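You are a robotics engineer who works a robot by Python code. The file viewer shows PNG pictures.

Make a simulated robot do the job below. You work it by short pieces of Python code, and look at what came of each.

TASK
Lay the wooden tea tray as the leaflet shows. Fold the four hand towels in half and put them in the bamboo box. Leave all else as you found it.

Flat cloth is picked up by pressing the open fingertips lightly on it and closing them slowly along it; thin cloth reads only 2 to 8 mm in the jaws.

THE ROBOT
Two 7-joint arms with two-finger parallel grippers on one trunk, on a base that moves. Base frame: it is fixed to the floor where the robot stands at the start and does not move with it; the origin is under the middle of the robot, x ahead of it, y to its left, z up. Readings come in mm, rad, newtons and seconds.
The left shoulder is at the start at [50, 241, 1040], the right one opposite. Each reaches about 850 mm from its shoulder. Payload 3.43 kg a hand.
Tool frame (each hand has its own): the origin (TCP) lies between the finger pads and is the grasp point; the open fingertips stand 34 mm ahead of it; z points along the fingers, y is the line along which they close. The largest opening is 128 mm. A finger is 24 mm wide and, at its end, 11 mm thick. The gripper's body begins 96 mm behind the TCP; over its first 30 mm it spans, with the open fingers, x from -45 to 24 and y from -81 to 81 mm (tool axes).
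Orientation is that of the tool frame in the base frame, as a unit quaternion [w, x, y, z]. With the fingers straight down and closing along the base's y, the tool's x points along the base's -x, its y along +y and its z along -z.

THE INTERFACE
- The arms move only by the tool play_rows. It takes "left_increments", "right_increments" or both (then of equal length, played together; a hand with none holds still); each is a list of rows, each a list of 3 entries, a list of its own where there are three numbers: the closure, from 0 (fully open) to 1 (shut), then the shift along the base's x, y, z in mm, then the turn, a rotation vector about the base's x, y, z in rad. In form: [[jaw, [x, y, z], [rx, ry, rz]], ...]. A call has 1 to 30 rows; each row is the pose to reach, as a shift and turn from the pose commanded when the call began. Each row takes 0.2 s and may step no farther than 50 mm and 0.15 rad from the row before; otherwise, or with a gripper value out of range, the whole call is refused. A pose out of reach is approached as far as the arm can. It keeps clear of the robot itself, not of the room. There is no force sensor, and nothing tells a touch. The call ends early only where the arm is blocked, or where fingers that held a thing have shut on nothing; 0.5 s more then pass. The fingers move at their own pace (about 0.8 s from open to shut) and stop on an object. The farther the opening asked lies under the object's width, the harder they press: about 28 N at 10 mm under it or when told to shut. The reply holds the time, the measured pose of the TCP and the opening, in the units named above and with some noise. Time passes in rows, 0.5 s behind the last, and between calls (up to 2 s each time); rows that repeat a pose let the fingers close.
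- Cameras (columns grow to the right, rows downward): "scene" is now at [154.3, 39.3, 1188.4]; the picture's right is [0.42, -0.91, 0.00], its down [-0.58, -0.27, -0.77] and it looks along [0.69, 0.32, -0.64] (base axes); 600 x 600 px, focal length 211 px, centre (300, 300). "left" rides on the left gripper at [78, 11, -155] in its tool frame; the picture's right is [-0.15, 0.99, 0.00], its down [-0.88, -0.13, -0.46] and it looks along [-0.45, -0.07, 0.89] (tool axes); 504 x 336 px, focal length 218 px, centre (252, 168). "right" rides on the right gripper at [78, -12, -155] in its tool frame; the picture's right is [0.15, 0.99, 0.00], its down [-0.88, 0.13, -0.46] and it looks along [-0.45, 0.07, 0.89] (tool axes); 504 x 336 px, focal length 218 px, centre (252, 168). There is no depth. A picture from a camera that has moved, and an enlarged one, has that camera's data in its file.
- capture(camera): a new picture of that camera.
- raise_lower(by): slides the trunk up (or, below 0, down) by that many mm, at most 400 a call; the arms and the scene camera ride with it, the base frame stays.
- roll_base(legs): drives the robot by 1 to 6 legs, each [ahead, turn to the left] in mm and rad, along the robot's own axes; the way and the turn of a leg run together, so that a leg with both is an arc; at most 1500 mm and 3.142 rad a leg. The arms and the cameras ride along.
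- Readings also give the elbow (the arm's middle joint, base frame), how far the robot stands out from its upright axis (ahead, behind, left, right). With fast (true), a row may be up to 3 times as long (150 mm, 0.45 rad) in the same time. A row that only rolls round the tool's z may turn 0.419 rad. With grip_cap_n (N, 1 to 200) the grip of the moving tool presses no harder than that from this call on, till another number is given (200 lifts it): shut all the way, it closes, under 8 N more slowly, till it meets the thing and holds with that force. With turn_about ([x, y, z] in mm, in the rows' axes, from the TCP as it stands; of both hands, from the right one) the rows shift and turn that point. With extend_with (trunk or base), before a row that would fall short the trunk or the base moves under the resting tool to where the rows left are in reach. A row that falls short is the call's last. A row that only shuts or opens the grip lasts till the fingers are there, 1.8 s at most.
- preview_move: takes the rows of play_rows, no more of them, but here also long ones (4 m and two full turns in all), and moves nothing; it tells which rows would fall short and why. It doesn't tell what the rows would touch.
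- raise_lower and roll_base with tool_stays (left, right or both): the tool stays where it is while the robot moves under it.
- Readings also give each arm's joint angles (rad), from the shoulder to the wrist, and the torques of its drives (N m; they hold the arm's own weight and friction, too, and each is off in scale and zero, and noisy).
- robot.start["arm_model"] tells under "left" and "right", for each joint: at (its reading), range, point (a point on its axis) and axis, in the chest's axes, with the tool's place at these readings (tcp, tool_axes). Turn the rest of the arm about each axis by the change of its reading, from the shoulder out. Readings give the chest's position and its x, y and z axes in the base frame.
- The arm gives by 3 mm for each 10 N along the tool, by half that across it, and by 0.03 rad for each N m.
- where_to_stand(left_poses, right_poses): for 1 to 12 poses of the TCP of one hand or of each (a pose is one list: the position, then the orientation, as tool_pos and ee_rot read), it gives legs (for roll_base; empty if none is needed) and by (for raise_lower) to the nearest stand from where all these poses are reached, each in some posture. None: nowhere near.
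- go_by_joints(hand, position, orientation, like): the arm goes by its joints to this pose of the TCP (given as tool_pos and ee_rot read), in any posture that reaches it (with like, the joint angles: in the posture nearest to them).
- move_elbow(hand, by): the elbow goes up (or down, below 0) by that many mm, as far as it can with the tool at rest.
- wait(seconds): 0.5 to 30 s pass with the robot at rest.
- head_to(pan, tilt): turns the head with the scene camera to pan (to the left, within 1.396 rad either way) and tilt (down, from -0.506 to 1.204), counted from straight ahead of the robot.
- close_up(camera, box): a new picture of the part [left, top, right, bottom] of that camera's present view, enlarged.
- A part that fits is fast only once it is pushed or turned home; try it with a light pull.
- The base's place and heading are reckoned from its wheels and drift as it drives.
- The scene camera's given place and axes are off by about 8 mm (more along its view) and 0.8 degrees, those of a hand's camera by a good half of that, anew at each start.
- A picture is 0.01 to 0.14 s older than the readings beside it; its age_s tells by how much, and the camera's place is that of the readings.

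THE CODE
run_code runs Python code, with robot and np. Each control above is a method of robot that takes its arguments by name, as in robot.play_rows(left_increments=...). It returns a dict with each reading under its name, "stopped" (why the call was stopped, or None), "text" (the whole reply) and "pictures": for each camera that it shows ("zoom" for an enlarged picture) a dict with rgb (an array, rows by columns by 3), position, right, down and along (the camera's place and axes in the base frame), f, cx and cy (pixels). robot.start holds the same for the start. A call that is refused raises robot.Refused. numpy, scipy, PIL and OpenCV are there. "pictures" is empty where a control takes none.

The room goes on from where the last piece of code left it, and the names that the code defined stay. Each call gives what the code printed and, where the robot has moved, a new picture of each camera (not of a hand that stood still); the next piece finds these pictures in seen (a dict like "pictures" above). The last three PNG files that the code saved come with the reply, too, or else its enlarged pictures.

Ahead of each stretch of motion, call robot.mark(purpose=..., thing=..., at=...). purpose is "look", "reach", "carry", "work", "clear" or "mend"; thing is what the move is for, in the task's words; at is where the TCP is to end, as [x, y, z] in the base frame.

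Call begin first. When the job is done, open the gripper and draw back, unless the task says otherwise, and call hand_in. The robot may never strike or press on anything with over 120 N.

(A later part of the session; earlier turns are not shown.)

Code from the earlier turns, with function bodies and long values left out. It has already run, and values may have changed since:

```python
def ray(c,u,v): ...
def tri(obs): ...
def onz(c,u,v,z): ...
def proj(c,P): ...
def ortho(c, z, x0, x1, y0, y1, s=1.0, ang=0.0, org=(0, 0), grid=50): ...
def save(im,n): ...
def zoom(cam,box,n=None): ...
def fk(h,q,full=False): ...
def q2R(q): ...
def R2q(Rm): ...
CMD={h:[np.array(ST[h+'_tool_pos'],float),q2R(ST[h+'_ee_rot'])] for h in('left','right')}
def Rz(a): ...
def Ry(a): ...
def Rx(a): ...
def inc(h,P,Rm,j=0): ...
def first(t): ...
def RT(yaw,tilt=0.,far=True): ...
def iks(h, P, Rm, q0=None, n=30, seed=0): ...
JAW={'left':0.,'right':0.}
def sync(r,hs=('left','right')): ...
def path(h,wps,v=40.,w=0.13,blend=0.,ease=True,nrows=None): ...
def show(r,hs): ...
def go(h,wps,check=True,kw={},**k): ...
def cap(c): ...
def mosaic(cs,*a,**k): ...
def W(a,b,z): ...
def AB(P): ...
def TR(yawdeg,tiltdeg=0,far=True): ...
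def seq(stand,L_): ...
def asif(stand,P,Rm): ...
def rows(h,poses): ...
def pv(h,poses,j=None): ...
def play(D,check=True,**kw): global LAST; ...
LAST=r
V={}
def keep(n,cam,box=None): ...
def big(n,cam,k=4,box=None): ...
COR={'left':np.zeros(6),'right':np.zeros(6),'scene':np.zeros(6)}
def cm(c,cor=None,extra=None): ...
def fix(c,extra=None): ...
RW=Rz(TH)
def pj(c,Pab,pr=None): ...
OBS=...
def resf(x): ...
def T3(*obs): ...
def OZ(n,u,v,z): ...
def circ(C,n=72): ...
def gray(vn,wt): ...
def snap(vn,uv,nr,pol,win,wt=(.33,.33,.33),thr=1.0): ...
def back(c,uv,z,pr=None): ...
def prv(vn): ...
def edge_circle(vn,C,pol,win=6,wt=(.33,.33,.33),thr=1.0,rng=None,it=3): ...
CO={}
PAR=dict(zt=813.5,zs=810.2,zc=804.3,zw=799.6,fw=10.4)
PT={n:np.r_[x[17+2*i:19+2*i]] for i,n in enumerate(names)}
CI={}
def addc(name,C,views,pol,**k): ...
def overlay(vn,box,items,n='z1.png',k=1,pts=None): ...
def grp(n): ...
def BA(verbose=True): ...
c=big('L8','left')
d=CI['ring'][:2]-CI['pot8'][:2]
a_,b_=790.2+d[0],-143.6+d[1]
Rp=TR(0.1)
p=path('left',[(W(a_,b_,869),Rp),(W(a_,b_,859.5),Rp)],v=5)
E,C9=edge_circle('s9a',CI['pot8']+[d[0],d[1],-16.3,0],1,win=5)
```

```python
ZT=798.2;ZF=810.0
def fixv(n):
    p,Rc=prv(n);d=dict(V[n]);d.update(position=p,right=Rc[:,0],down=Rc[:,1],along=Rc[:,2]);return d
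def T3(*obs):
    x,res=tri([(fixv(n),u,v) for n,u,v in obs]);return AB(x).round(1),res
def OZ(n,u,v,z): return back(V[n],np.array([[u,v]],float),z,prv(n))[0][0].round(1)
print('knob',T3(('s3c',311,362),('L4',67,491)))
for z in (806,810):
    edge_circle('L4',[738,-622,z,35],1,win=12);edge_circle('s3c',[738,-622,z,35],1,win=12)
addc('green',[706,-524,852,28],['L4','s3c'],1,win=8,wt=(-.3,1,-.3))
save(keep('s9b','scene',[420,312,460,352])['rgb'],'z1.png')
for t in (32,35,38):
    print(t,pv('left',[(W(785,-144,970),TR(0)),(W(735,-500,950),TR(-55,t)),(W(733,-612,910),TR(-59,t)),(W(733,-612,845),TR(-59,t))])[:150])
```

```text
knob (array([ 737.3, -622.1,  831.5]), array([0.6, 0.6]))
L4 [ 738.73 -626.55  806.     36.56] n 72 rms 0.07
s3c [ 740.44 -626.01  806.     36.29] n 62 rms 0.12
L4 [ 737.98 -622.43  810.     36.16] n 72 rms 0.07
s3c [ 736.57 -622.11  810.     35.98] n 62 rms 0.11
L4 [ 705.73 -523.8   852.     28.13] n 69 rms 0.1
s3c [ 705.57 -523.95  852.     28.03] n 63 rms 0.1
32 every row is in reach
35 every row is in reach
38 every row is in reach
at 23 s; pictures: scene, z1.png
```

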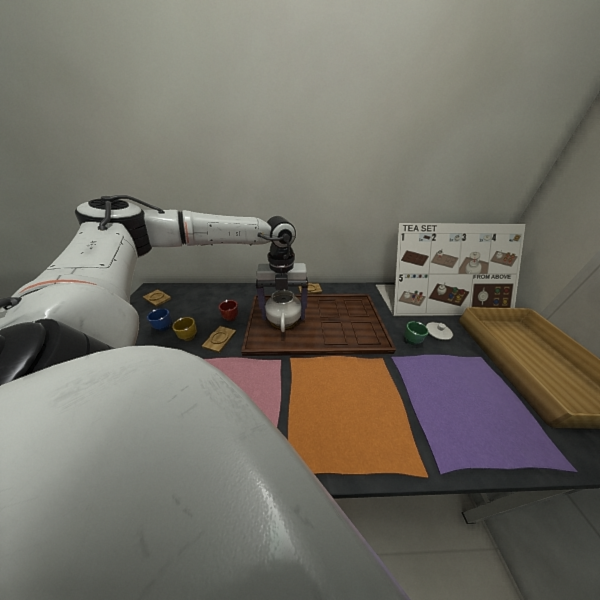

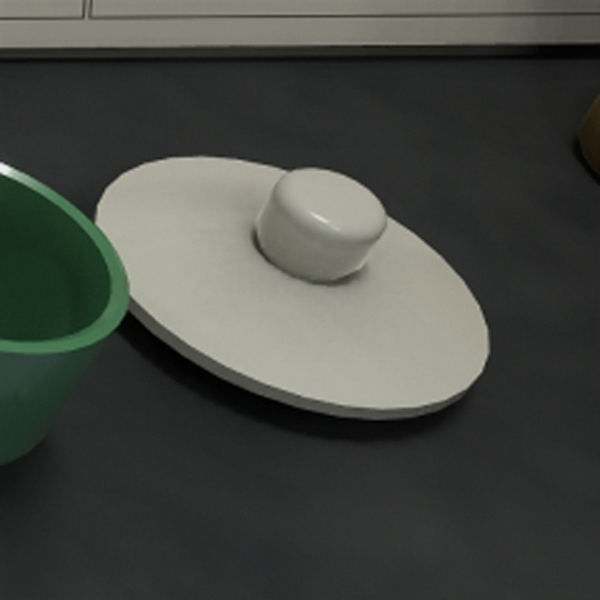

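```python
robot.mark(purpose='clear',thing='teapot',at=list(W(a_,b_,965)))
p0=CMD['left'][0].copy()
play({'left':[(p0,Rp,0.0)]})
r=go('left',[(W(a_,b_,965),Rp,0.0)],v=35)
save(keep('s10a','scene',[235,250,335,350])['rgb'],'z2.png')
c=big('L10','left');save(c['rgb'][:1008,400:1600],'z3.png')
robot.mark(purpose='reach',thing='teapot lid',at=list(W(729,-608,845)))
RL=TR(-59,32)
r=go('left',[(W(760,-330,965),TR(-28,15),0.3),(W(727,-604,905),RL,0.55)],v=42,blend=1.0)
c=big('L11','left');save(c['rgb'][:1008],'b1.png')
```

```text
t 24.2 stopped None base [185.9, -47.0, -0.499] chest [185.3, -48.2, 1120.7]
  left [782.9, 153.7, 859.3] err [-0.5  0.1 -0.2] rerr [-0.002  0.002  0.002] open 128.0 q [1.925, 1.333, -2.073, 1.672, -1.503, 1.407, 1.197] elbow [566.0, 356.0, 1143.0]
t 25.6 stopped None base [186.0, -47.0, -0.499] chest [185.4, -48.3, 1120.2]
  left [783.4, 153.8, 965.3] err [-0.   0.2  0.3] rerr [-0.002  0.002  0.004] open 128.0 q [2.147, 1.312, -2.011, 1.639, -1.421, 1.679, 1.187] elbow [563.0, 356.0, 1166.0]
t 28.9 stopped None base [186.0, -47.0, -0.499] chest [185.4, -48.2, 1120.4]
  left [897.2, -295.2, 904.6] err [-0.5  0.5 -0.4] rerr [-0.004 -0.001  0.001] open 56.7 q [1.646, 0.22, -1.836, 0.81, -1.613, 0.937, 0.522] elbow [637.0, 34.0, 1138.0]
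at 29 s; pictures: scene, left, z2.png, z3.png
```

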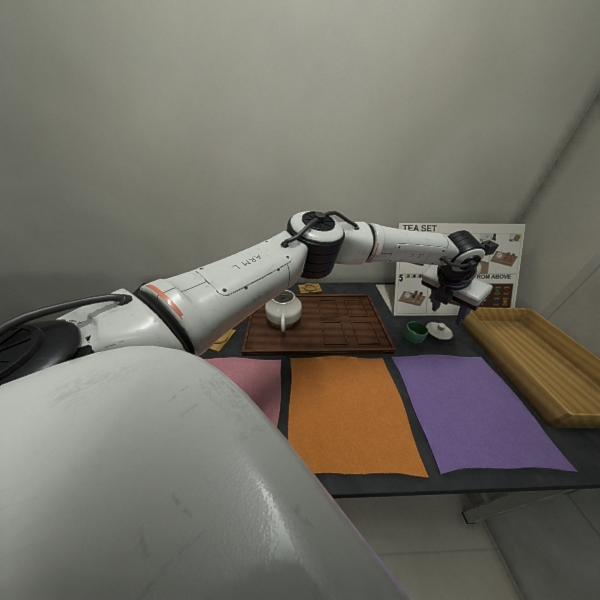

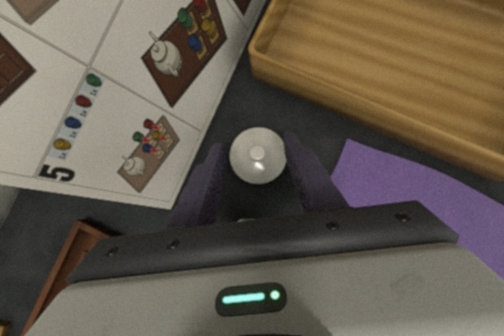

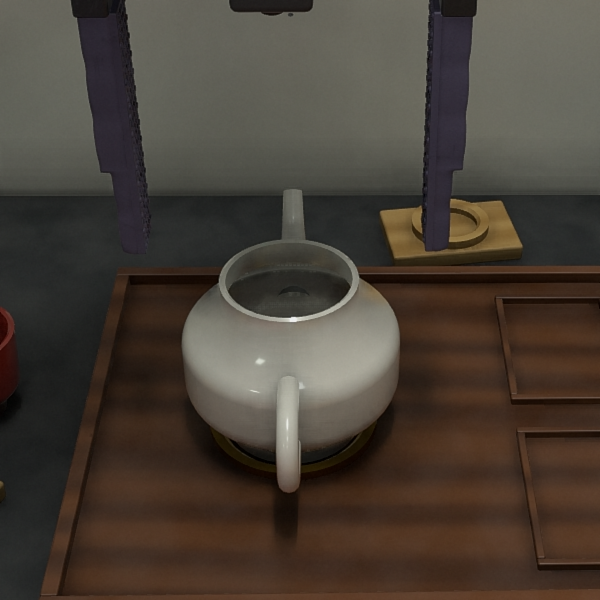

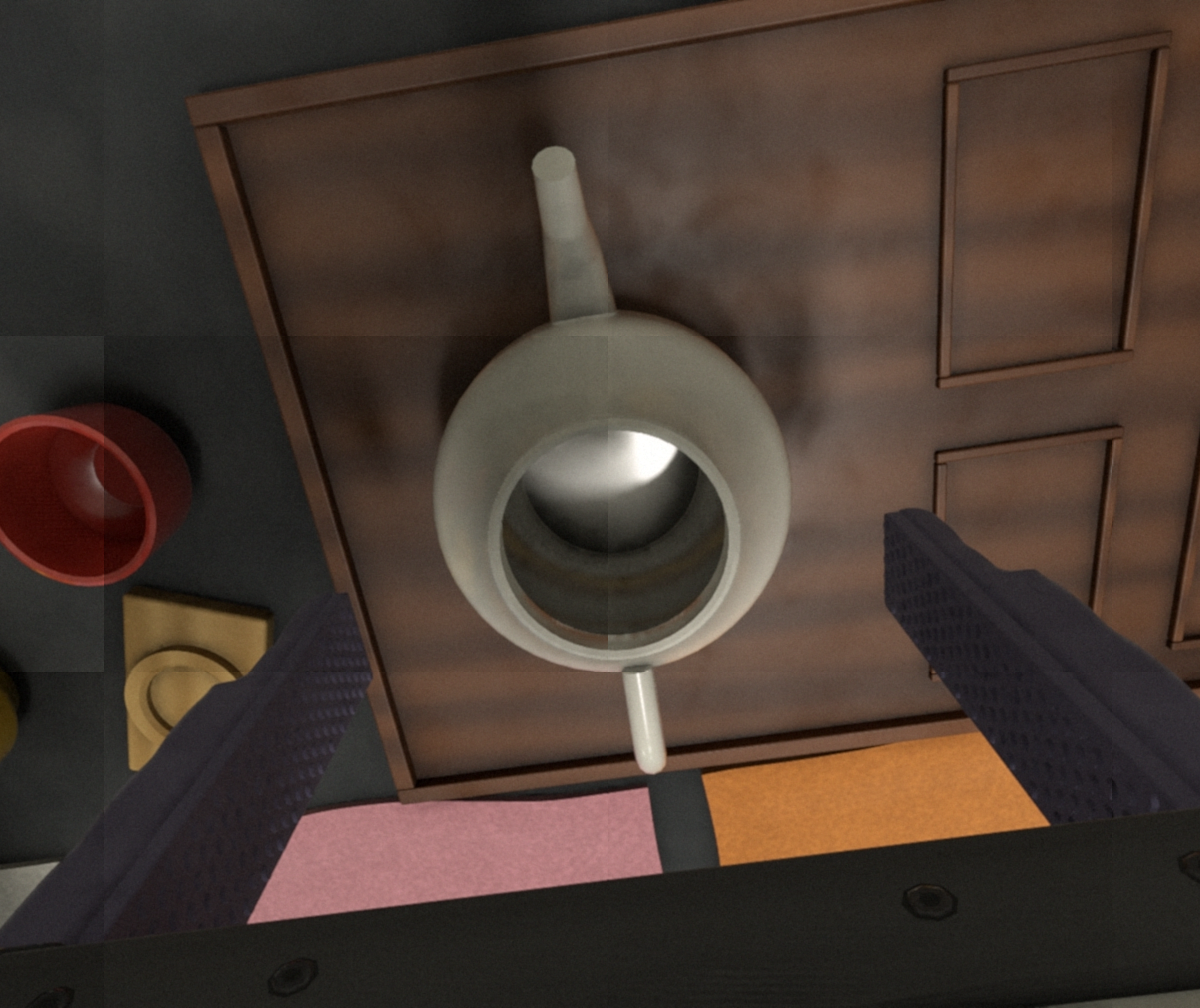

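View /workdir/runs/start0/b1.png

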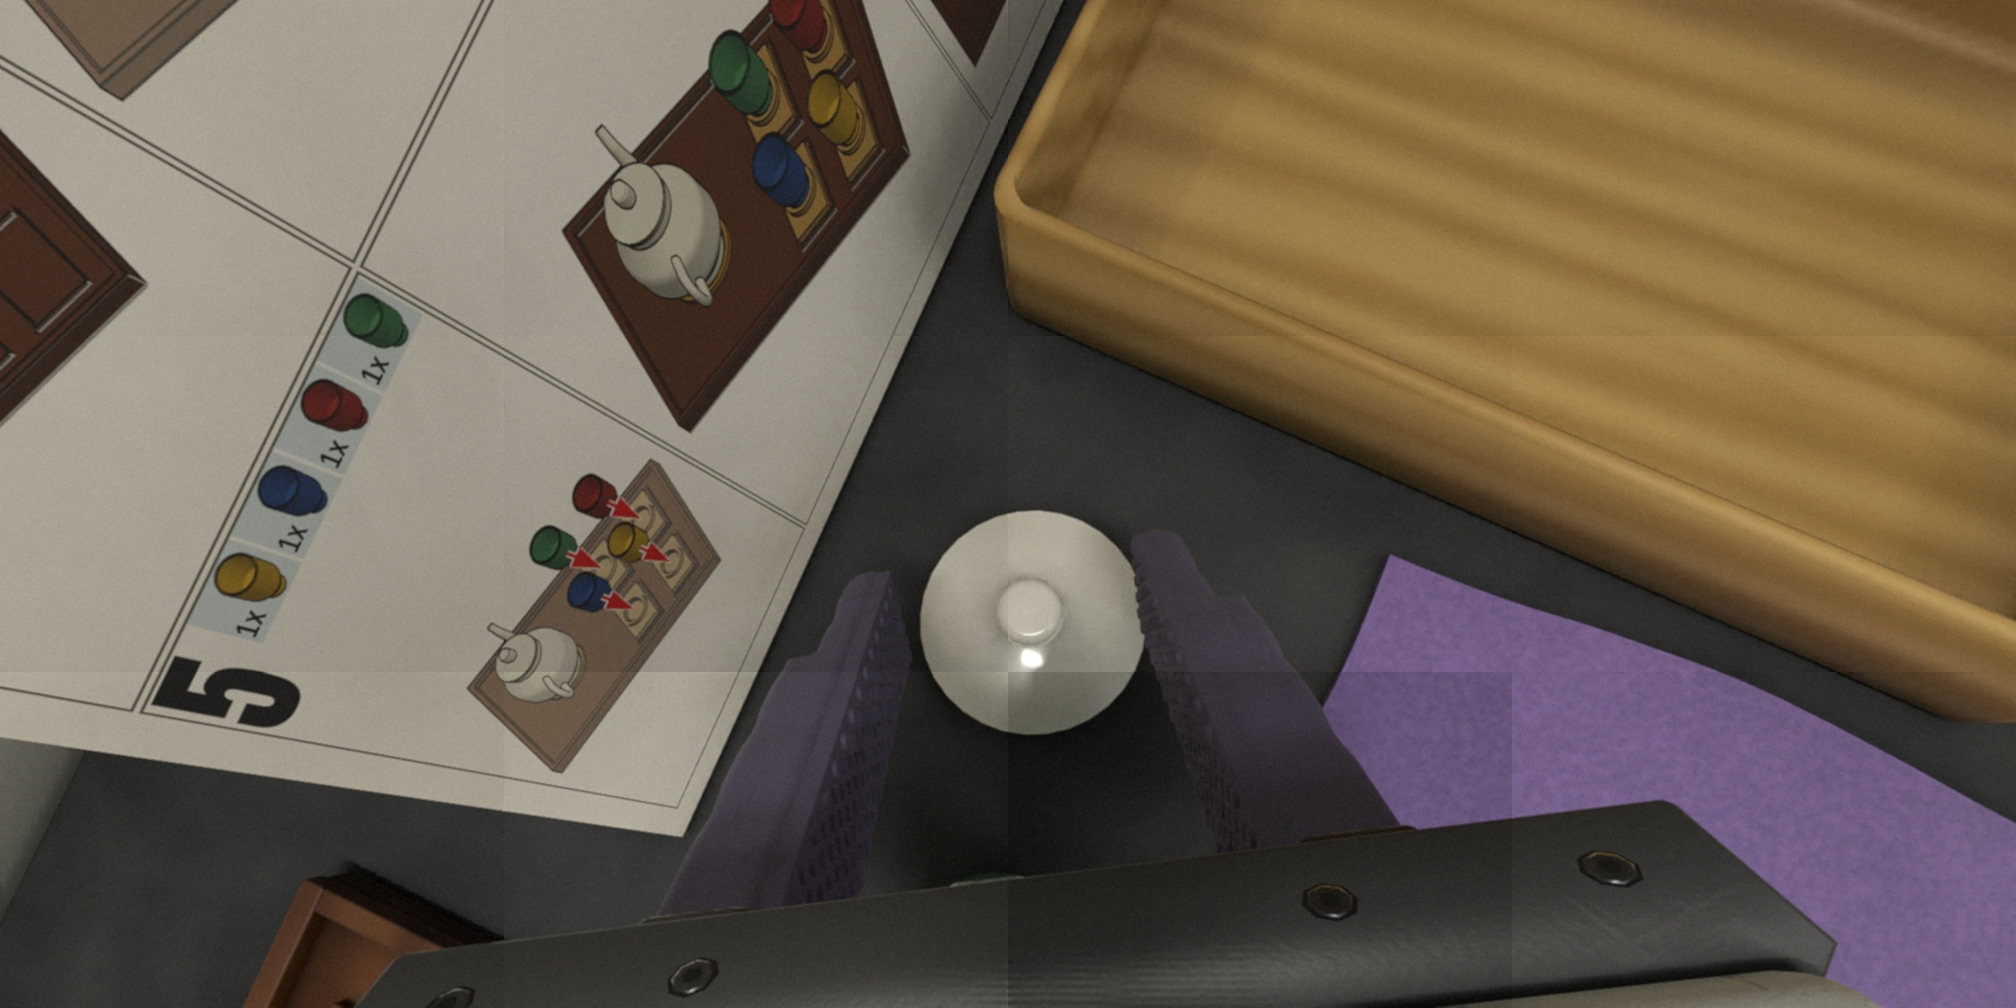

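```python
OBS['L10']=dict(tFL=(587,98),FL3=(1346,69),FL2=(1570,32),FL1=(1532,359),FL0=(1337,388),NL3=(1335,451),NL2=(1522,425),NR0=(1570,648),tNL=(800,803),pFR=(1048,788),oFL=(1101,774),c3c=(523,597),c3b=(530,768))
OBS['L11']=dict(vFR=(1390,555),tFR=(306,881))
OBS['s3c']=dict(vFR=(546,551));OBS['s3b']['tFR']=(490,204)
addc('lid',[737.5,-622.5,810,36],['L11','L4','s3c','s9b'],1,win=8)
CO[('s3c','lid')]=edge_circle('s3c',CI['lid'],1,win=4,rng=(250,110))[0];CO[('s9b','lid')]=edge_circle('s9b',CI['lid'],1,win=8,rng=(250,110))[0]
addc('potin',[790,-143.3,903.3,30.5],['L10'],-1,win=8)
CO[('s10a','potin')]=edge_circle('s10a',[790,-143.3,903.3,30.5],-1,win=3,rng=(100,260))[0]
addc('pot10',[790,-143.3,903.3,34.2],['s10a'],1,win=4)
CO[('L10','pot10')]=edge_circle('L10',[790,-143.3,903.3,34.2],1,win=5)[0]
BA()
C=CI['lid']
overlay('s9b',[60,120,520,450],[circ([C[0],C[1],z,r_]) for z,r_ in((C[2],36),(C[2]-3,36),(817,10.5),(830,10))],'z1.png',k=2)
overlay('L11',[880,480,1180,780],[circ([C[0],C[1],z,r_]) for z,r_ in((C[2],36),(830,10))],'z2.png',k=2);
```

```text
L11 [ 737.15 -621.66  810.     36.04] n 67 rms 0.07
L4 [ 737.98 -622.43  810.     36.16] n 72 rms 0.07
s3c [ 736.56 -622.1   810.     35.97] n 62 rms 0.12
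s9b [ 736.72 -622.23  810.     35.88] n 62 rms 0.11
s3c [ 736.45 -622.04  810.     36.05] n 36 rms 0.14
s9b [ 736.62 -622.17  810.     35.93] n 34 rms 0.1
L10 [ 788.76 -143.22  903.3    30.89] n 56 rms 0.08
s10a [ 789.95 -143.72  903.3    30.91] n 33 rms 0.1
s10a [ 789.93 -143.7   903.3    34.02] n 71 rms 0.13
L10 [ 788.81 -143.22  903.3    34.09] n 72 rms 0.07
L4 rms 1.17 [('c3d', [3.0, 4.0])]
L5 rms 0.9 []
s3b rms 0.83 []
s3a rms 1.03 []
L6 rms 1.63 [('c3c', [4.0, 1.0])]
L8 rms 1.07 []
L10 rms 0.68 []
L11 rms 0.32 []
s3c rms 0.49 []
left [-3.1076, 2.8662, -8.6331, 0.0056, 0.0018, 0.0059] +- [0.3002, 0.4532, 0.8538, 0.0012, 0.0009, 0.0011]
right [0.0, -0.0, 0.0, -0.0, -0.0, -0.0] +- [3.0, 3.0, 4.9999, 0.005, 0.005, 0.005]
scene [-0.1982, 4.6507, -0.7586, -0.0028, 0.0127, -0.0134] +- [0.9938, 1.1359, 0.8327, 0.0012, 0.0014, 0.0012]
zt [817.5] +- [1.3]
zs [813.7] +- [1.1]
zc [808.5] +- [1.1]
zw [803.4] +- [1.2]
fw [10.5] +- [0.4]
potrim [923.0, 107.4, 891.3, 33.9] +- [0.4, 0.5, 1.1, 0.1]
ring [788.5, -143.1, 815.2, 44.2] +- [0.3, 0.3, 1.1, 0.1]
red [812.5, 30.6, 852.3, 28.1] +- [0.3, 0.4, 1.1, 0.1]
pot7 [923.5, 107.5, 891.2, 34.2] +- [0.5, 0.7, 1.3, 0.2]
pot8 [793.5, -142.5, 919.1, 34.0] +- [0.3, 0.3, 1.0, 0.1]
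green [705.2, -522.7, 852.2, 28.0] +- [0.5, 0.6, 1.1, 0.1]
lid [737.4, -622.2, 809.0, 36.1] +- [0.5, 0.7, 1.2, 0.1]
potin [789.1, -143.6, 903.7, 30.8] +- [0.4, 0.3, 1.2, 0.1]
pot10 [789.2, -143.6, 903.7, 33.9] +- [0.4, 0.3, 1.2, 0.1]
{'L10': [0.1, -0.1, 0.1, 0.3, 0.4, 0.5], 'L11': [-0.0, -0.2, 0.1, 0.4, 0.1, -0.0], 'L4': [0.5, 0.0, 0.0, 1.4, 0.2, -0.6], 'L5': [0.3, -0.3, 0.2, 0.1, 0.4, -0.8], 'L6': [-0.1, 0.1, -1.1, -0.6, -0.6, 0.1], 'L7': [0.1, -0.1, -0.1, 0.3, 0.1, -0.0], 'L8': [-0.3, -0.3, 0.1, -0.3, 0.3, 1.2], 's10a': [0.1, 0.0, 0.0, 0.1, 0.3, -0.0], 's3': [-0.1, 0.0, 0.2, 0.0, -0.1, 0.2], 's6a': [0.0, -0.1, 0.0, -0.0, 0.1, -0.6], 's7a': [0.0, -0.0, -0.0, 0.1, 0.0, -0.0], 's8a': [0.1, 0.1, -0.1, -0.1, -0.1, 0.5], 's9b': [-0.2, 0.0, -0.1, -0.0, -0.1, -0.2]}
at 29 s; pictures: z1.png, z2.png
```

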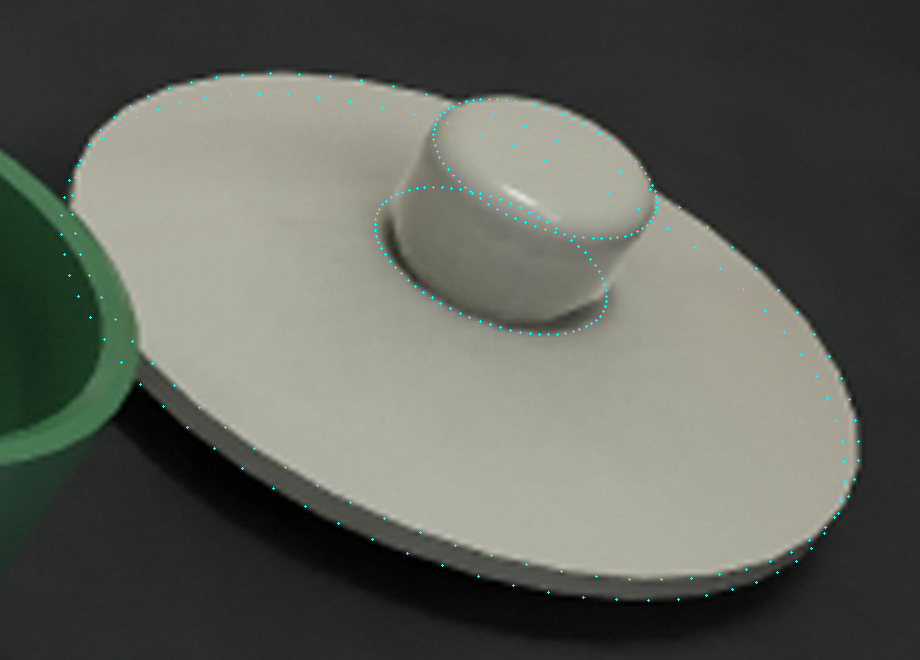

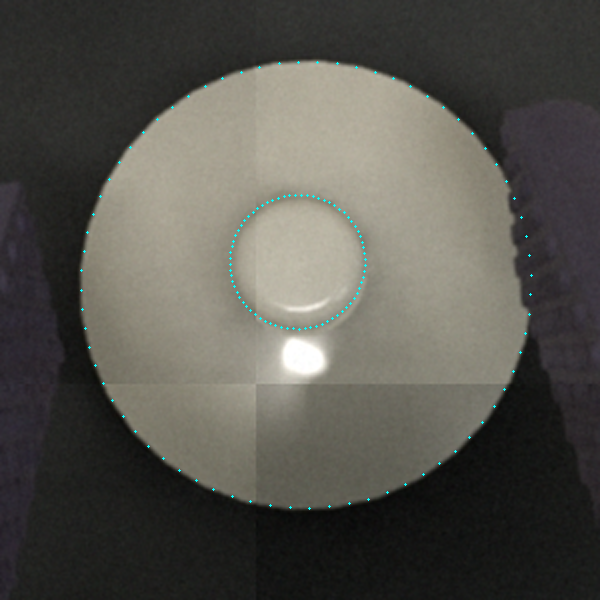

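```python
ZT=798.5;ZF=810.4
def dirv(y): return np.array([np.cos(np.radians(y)),np.sin(np.radians(y))])
def jw(mm): return float(np.clip(1-mm/128,0,1))
g=CI['lid'][:2]-14*dirv(-59)
G=W(*g,852.3)
robot.mark(purpose='reach',thing='teapot lid',at=list(G))
p=path('left',[(G,RL,jw(40))],v=18)+[(G,RL,jw(25)),(G,RL,jw(6))]
r=play({'left':p})
c=big('L12','left',box=[126,84,378,252])
E,C12=edge_circle('L12',CI['lid'],1,win=10)
save(c['rgb'][336:1008,700:1400],'z1.png')
assert 15<r['left_opening']<23
YP=-25;RP=TR(YP,32);q=CI['pot10'][:2]-14*dirv(YP)
robot.mark(purpose='carry',thing='teapot lid',at=list(W(*q,949.5)))
r=go('left',[(W(g[0]-3,g[1]+6,925),RL,None,28),(W(755,-420,975),TR(-47,32)),(W(q[0]-2,q[1]-25,982),RP),(W(*q,966),RP,None,16)],v=42,blend=0.8)
c=big('L13','left');save(c['rgb'][200:1008,500:1600],'z2.png')
save(keep('s13a','scene',[250,265,320,335])['rgb'],'z3.png')
```

```text
t 31.0 stopped None base [186.0, -47.0, -0.499] chest [185.2, -48.2, 1120.5]
  left [902.5, -300.4, 853.3] err [-0.5 -0.   1. ] rerr [-0.003  0.001  0.001] open 18.6 q [1.543, 0.161, -1.84, 0.688, -1.623, 0.862, 0.476] elbow [631.0, 16.0, 1107.0]
L12 [ 737.69 -622.    808.97   36.08] n 49 rms 0.05
STOP t: 32.5
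left_tool_pos: [885.8, -243.3, 939.6]
left_ee_rot: [0.082, 0.92, -0.281, 0.262]
left_opening: 5.5
left_joint angles: [1.778, 0.412, -1.897, 1.126, -1.644, 0.984, 0.703]
left_joint torques: [17.15, -0.5, 4.14, -1.85, -0.24, -0.47, 0.05]
left_elbow: [648.0, 94.0, 1174.0]
right_tool_pos: [315.8, -474.9, 1020.2]
right_ee_rot: [-0.42, 0.226, 0.872, 0.108]
right_opening: 128.0
right_joint angles: [2.253, 0.716, -2.473, 1.557, -0.595, 2.009, -2.606]
right_joint torques: [9.15, -3.46, 3.23, -2.8, 0.38, 0.76, 0.02]
right_elbow: [192.0, -549.0, 1261.0]
left joints allow a turn about the tool's z of: [3.665, -2.269]
trunk travel left (down, up): [-292.0, 109.0]
robot x, y, heading: [186.0, -47.1, -0.499]
stands out: [740.0, 280.0, 420.0, 510.0]
chest position: [185.4, -48.5, 1120.5]
chest axes: [[0.8756, -0.4831, -0.0001], [0.4831, 0.8756, 0.0002], [0.0, -0.0002, 1.0]]
head pan, tilt: [0.848, 0.648]
stopped in row 5 (left hand): the held thing left the tool; the commanded pose is now the measured one
Traceback (most recent call last):
  File "code34", line 16, in <module>
    r=go('left',[(W(g[0]-3,g[1]+6,925),RL,None,28),(W(755,-420,975),TR(-47,32)),(W(q[0]-2,q[1]-25,982),RP),(W(*q,966),RP,None,16)],v=42,blend=0.8)
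  File "code10", line 48, in go
    def go(h,wps,check=True,kw={},**k): return play({h:path(h,wps,**k)},check,**kw)
                                               ~~~~^^^^^^^^^^^^^^^^^^^^^^^^^^^^^^^^
  File "code15", line 26, in play
    raise RuntimeError('stopped')
RuntimeError: stopped
at 33 s; pictures: scene, left, z1.png
```

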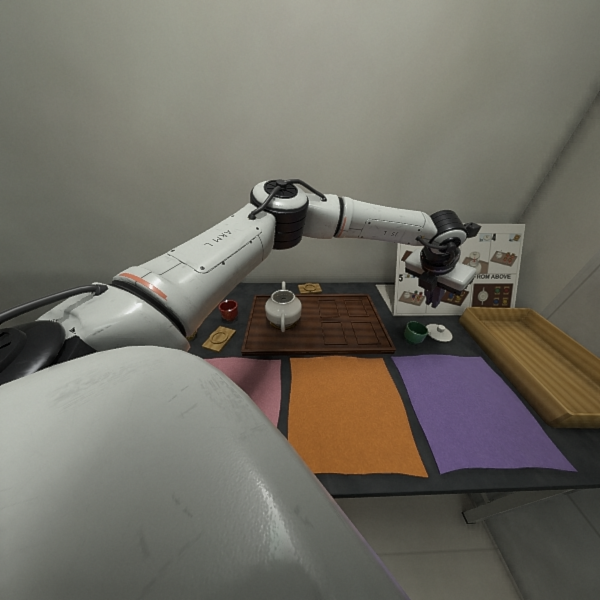

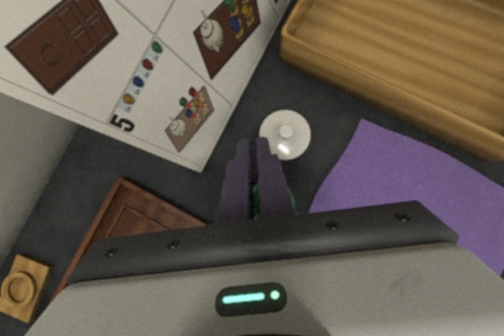

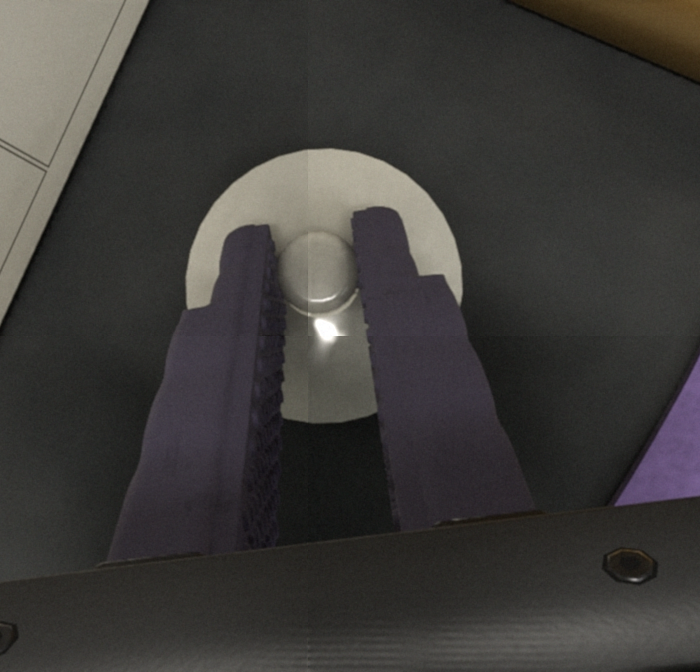

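```python
c=big('L13','left');save(c['rgb'][200:1008,700:1500],'z1.png')
save(keep('s13b','scene',[400,290,470,360])['rgb'],'z2.png')
E,C13=edge_circle('L13',CI['lid'],1,win=25)
E,_=edge_circle('s13b',C13,1,win=8,rng=(250,110))
E,_=edge_circle('s13b',CI['green'],1,win=8,wt=(-.3,1,-.3))
c=V['L12']
F=np.array([AB(c['tcp']+c['Rt']@np.array([sx*10.5,sy*9.3,34])) for sx in(1,-1) for sy in(1,-1)]);print(F.round(1))
C=CI['lid']
overlay('L12',[880,500,1180,800],[F,circ([C[0],C[1],830,10]),circ([C[0],C[1],817,10])],'z3.png',k=3);
```

```text
L13 [ 729.46 -616.16  808.97   36.15] n 58 rms 0.06
s13b [ 729.46 -616.69  808.97   36.02] n 32 rms 0.11
s13b [ 705.43 -522.95  852.2    28.  ] n 58 rms 0.06
[[ 735.6 -638.   830.1]
 [ 751.6 -628.4  830. ]
 [ 726.4 -622.8  818.9]
 [ 742.4 -613.2  818.9]]
at 33 s; pictures: z1.png, z2.png, z3.png
```

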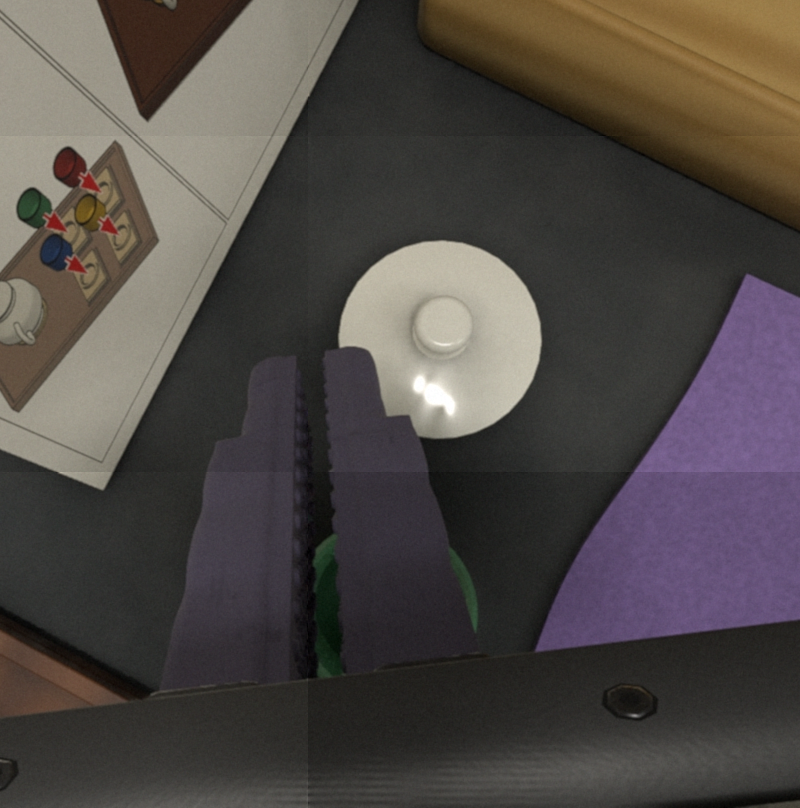

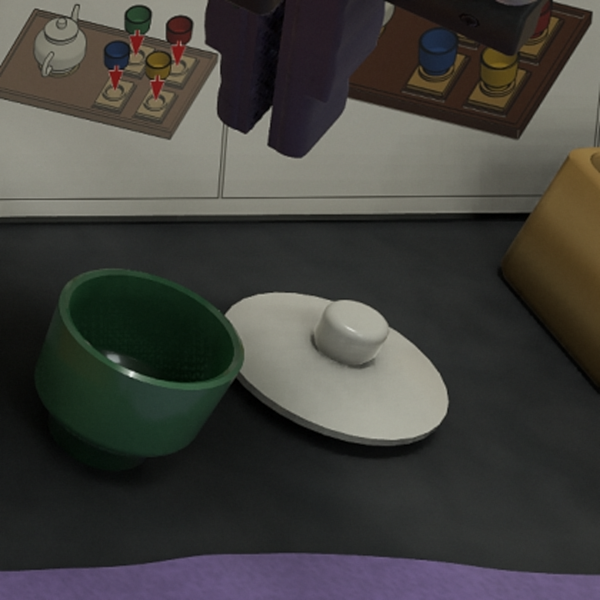

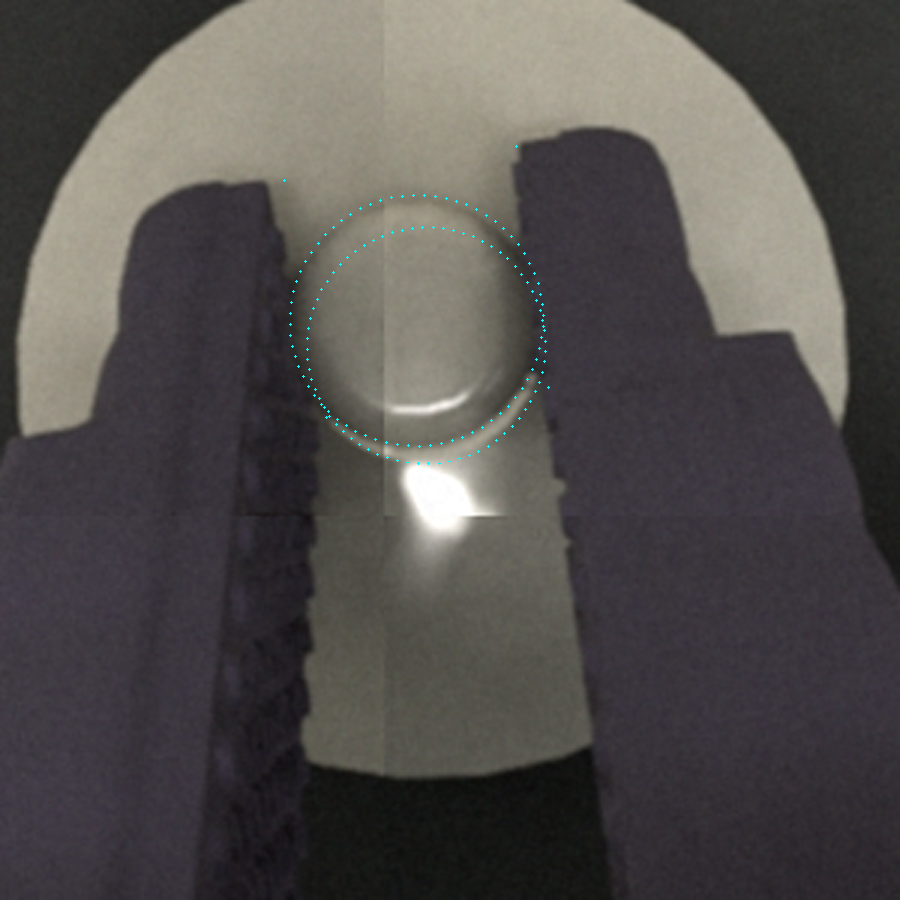

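```python
JAW['left']=jw(6)
LC=np.array([729.5,-616.3]);RL=TR(-59,28)
g=LC-7.4*dirv(-59);G=W(*g,851.6)
robot.mark(purpose='mend',thing='teapot lid',at=list(G))
p=path('left',[(W(*g,890),RL,jw(44)),(G,RL,jw(36),14)],v=25,blend=0.5)
r=play({'left':p})
r=play({'left':[(G,RL,jw(4))]},grip_cap_n=12)
c=big('L14','left',box=[126,84,378,252])
E,C14=edge_circle('L14',C13,1,win=10)
save(c['rgb'][400:900,780:1280],'z1.png')
save(keep('s14','scene',[415,305,460,350])['rgb'],'z2.png')
print(r['left_opening'])
```

```text
t 34.2 stopped None base [186.0, -47.0, -0.499] chest [185.3, -48.2, 1120.6]
  left [898.4, -302.2, 851.9] err [-0.3 -0.4  0.3] rerr [ 0.002 -0.003  0.003] open 37.4 q [1.536, 0.079, -1.831, 0.531, -1.532, 0.944, 0.36] elbow [620.0, -7.0, 1104.0]
t 35.8 stopped None base [185.9, -47.0, -0.499] chest [184.9, -48.1, 1120.6]
  left [898.9, -301.5, 853.7] err [0.2 0.3 2.1] rerr [-0.004 -0.002  0.004] open 19.0 q [1.538, 0.086, -1.827, 0.536, -1.531, 0.942, 0.358] elbow [621.0, -5.0, 1105.0]
L14 [ 730.15 -615.91  808.97   36.08] n 48 rms 0.08
19.0
at 36 s; pictures: scene, left, z1.png, z2.png
```

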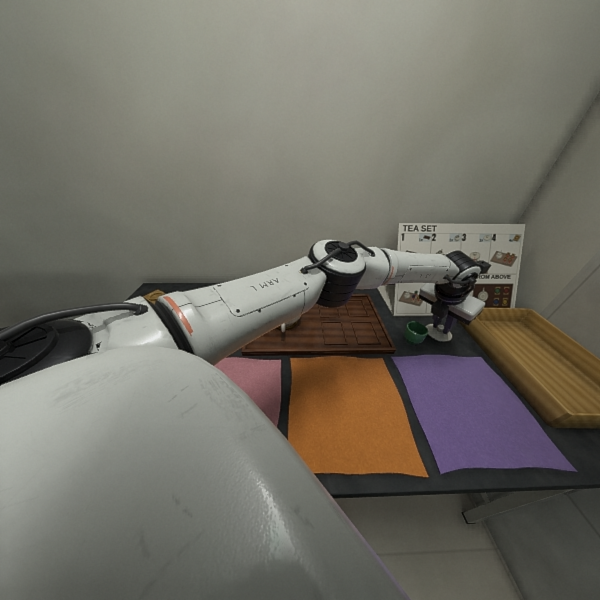

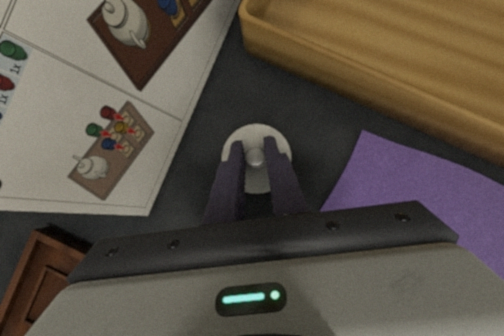

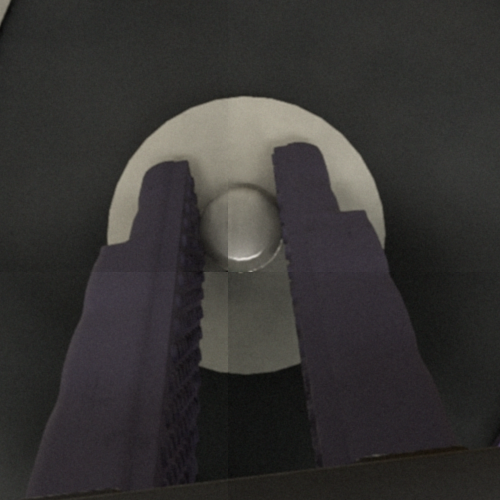

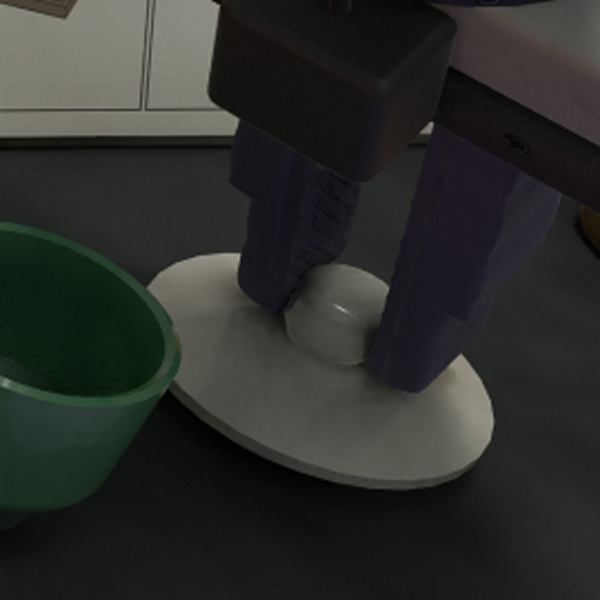

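```python
def intool(vn,Pab): 
    c=V[vn];return (c['Rt'].T@(RW@np.array(Pab)-c['tcp'])).round(2)
print(intool('L14',C14[:3]))
r=go('left',[(W(*g,867),RL)],v=6)
c=big('L15','left',box=[126,84,378,252])
dz=V['L15']['tcp'][2]-V['L14']['tcp'][2]
E,C15=edge_circle('L15',C14+[0,0,dz,0],1,win=10);print(intool('L15',C15[:3]))
save(c['rgb'][400:900,780:1280],'z1.png')
save(keep('s15','scene',[415,305,460,350])['rgb'],'z2.png')
```

```text
[-14.68  -0.46  42.89]
t 37.0 stopped None base [186.0, -47.0, -0.499] chest [185.4, -48.3, 1120.5]
  left [898.6, -301.8, 867.2] err [-0.1 -0.   0.2] rerr [-0.004 -0.001  0.003] open 19.0 q [1.562, 0.094, -1.822, 0.555, -1.527, 0.967, 0.363] elbow [622.0, -3.0, 1113.0]
L15 [ 729.61 -615.97  822.47   36.06] n 50 rms 0.08
[-14.74  -0.43  42.84]
at 37 s; pictures: scene, left, z1.png, z2.png
```

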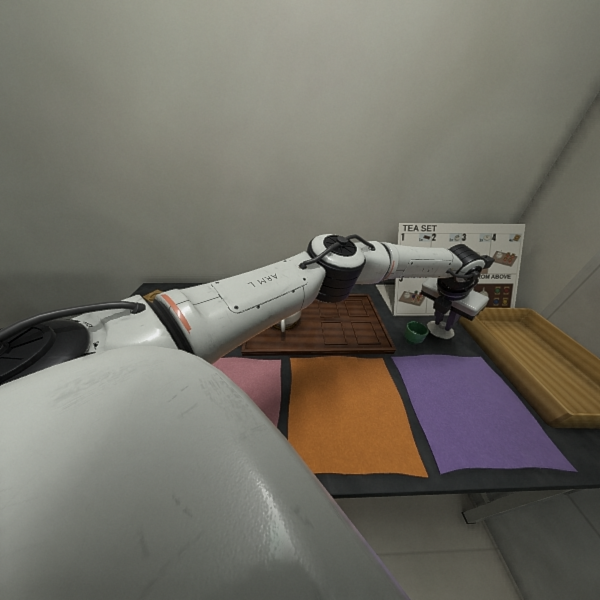

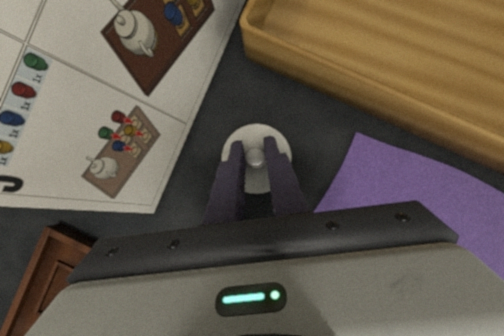

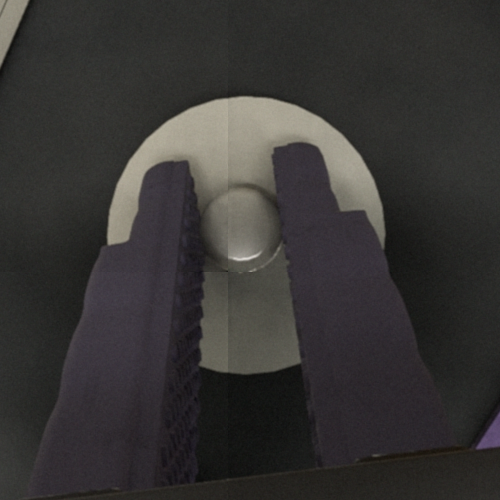

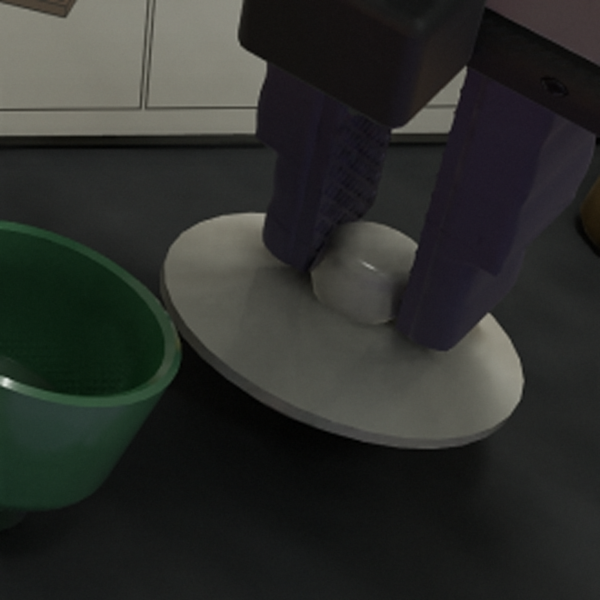

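```python
off=np.array([-14.7,-0.45,42.87])
YP=-25;RP=TR(YP,28)
Pl=W(*CI['pot10'][:2],903.7+2.5)-RP@off;print(AB(Pl))
robot.mark(purpose='carry',thing='teapot lid',at=list(Pl))
q=AB(Pl)
r=go('left',[(W(g[0]-3,g[1]+6,925),RL,None,18),(W(755,-420,955),TR(-47,28)),(W(q[0]-4,q[1]-60,982),RP),(W(q[0],q[1]-5,978),RP,None,20),(Pl+[0,0,15],RP,None,12)],v=32,blend=0.8)
c=big('L16','left');save(c['rgb'][200:1008,600:1500],'z2.png')
save(keep('s16a','scene',[250,265,320,335])['rgb'],'z3.png')
Cc=AB(V['L16']['tcp']+V['L16']['Rt']@off)
E,C16=edge_circle('L16',[*Cc,36],1,win=10);print(intool('L16',C16[:3]))
E,C16s=edge_circle('s16a',[*Cc,36],1,win=4)
```

```text
[ 782.49444232 -140.95715633  950.95319528]
t 41.7 stopped None base [186.0, -47.0, -0.499] chest [185.4, -48.2, 1120.8]
  left [779.7, 155.3, 965.9] err [-0.  -0.1 -0.1] rerr [ 0.004 -0.002 -0.004] open 19.0 q [2.159, 1.613, -1.955, 2.14, -1.887, 1.477, 0.962] elbow [503.0, 406.0, 1118.0]
L16 [ 789.51 -143.34  921.16   35.96] n 40 rms 0.06
[-14.56  -0.8   42.95]
s16a [ 789.92 -143.39  921.16   36.01] n 39 rms 0.09
at 42 s; pictures: scene, left, z2.png, z3.png
```

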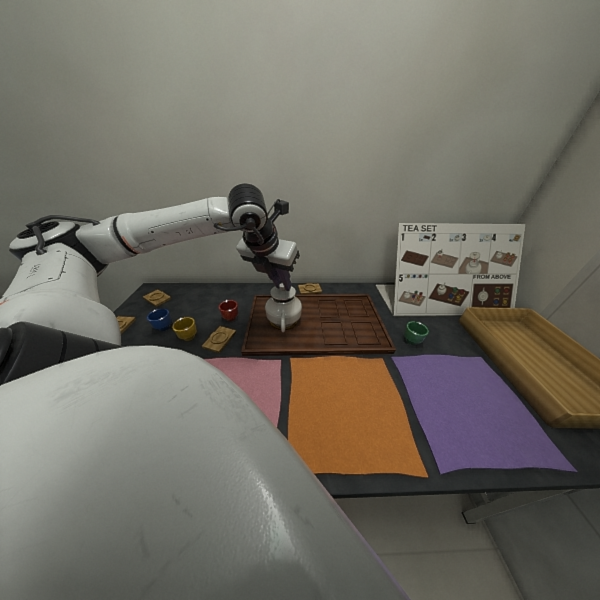

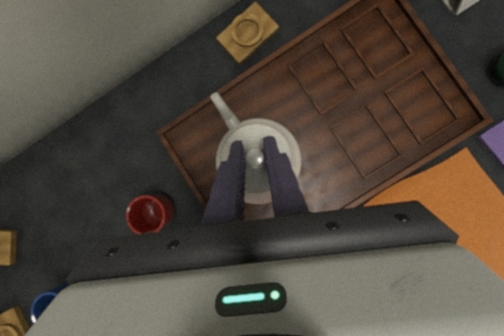

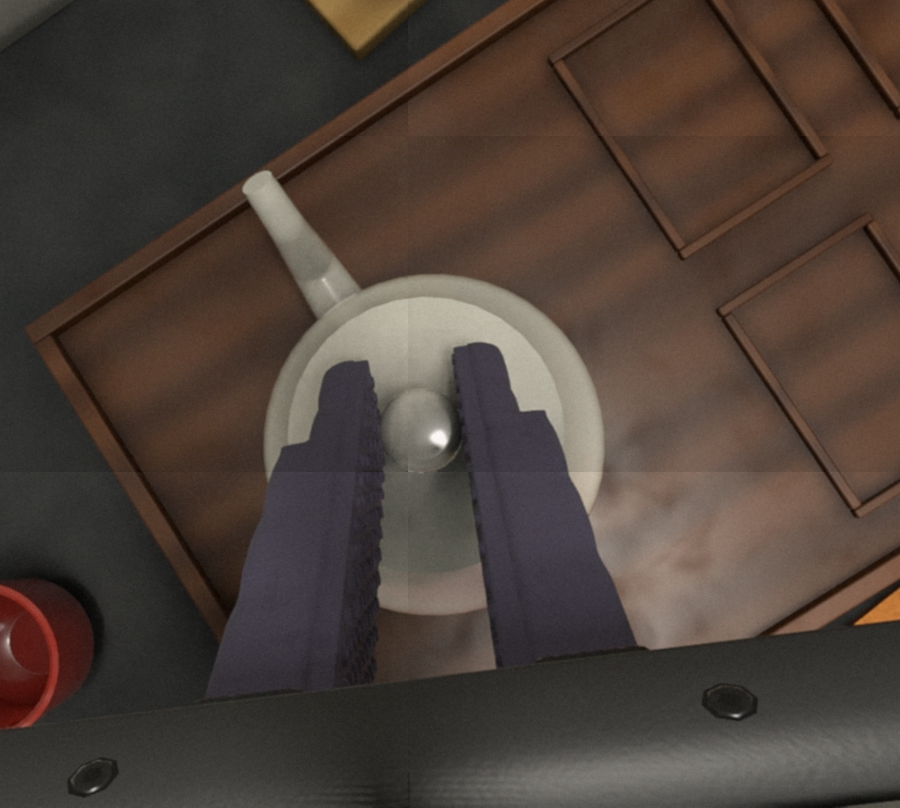

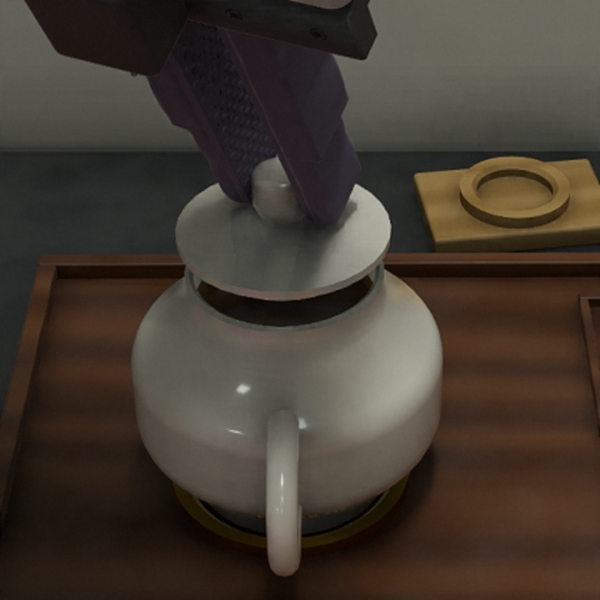

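```python
r=go('left',[(Pl+RW@np.array([-0.3,-0.2,-1.2]),RP)],v=5)
save(keep('s17a','scene',[250,265,320,335])['rgb'],'z3.png')
E,C17s=edge_circle('s17a',[789.2,-143.6,906.2,36],1,win=4)
c=big('L17','left',box=[126,84,378,252]);E,C17=edge_circle('L17',[789.2,-143.6,906.2,36],1,win=10)
```

```text
t 42.9 stopped None base [186.0, -47.0, -0.499] chest [185.3, -48.3, 1120.8]
  left [779.5, 154.9, 950.8] err [-0.  -0.2  1. ] rerr [ 0.003 -0.005 -0.002] open 19.0 q [2.126, 1.621, -1.974, 2.149, -1.918, 1.435, 0.976] elbow [501.0, 408.0, 1115.0]
s17a [ 789.37 -143.87  906.2    35.97] n 44 rms 0.08
L17 [ 789.17 -143.75  906.2    35.98] n 41 rms 0.11
at 43 s; pictures: scene, left, z3.png
```

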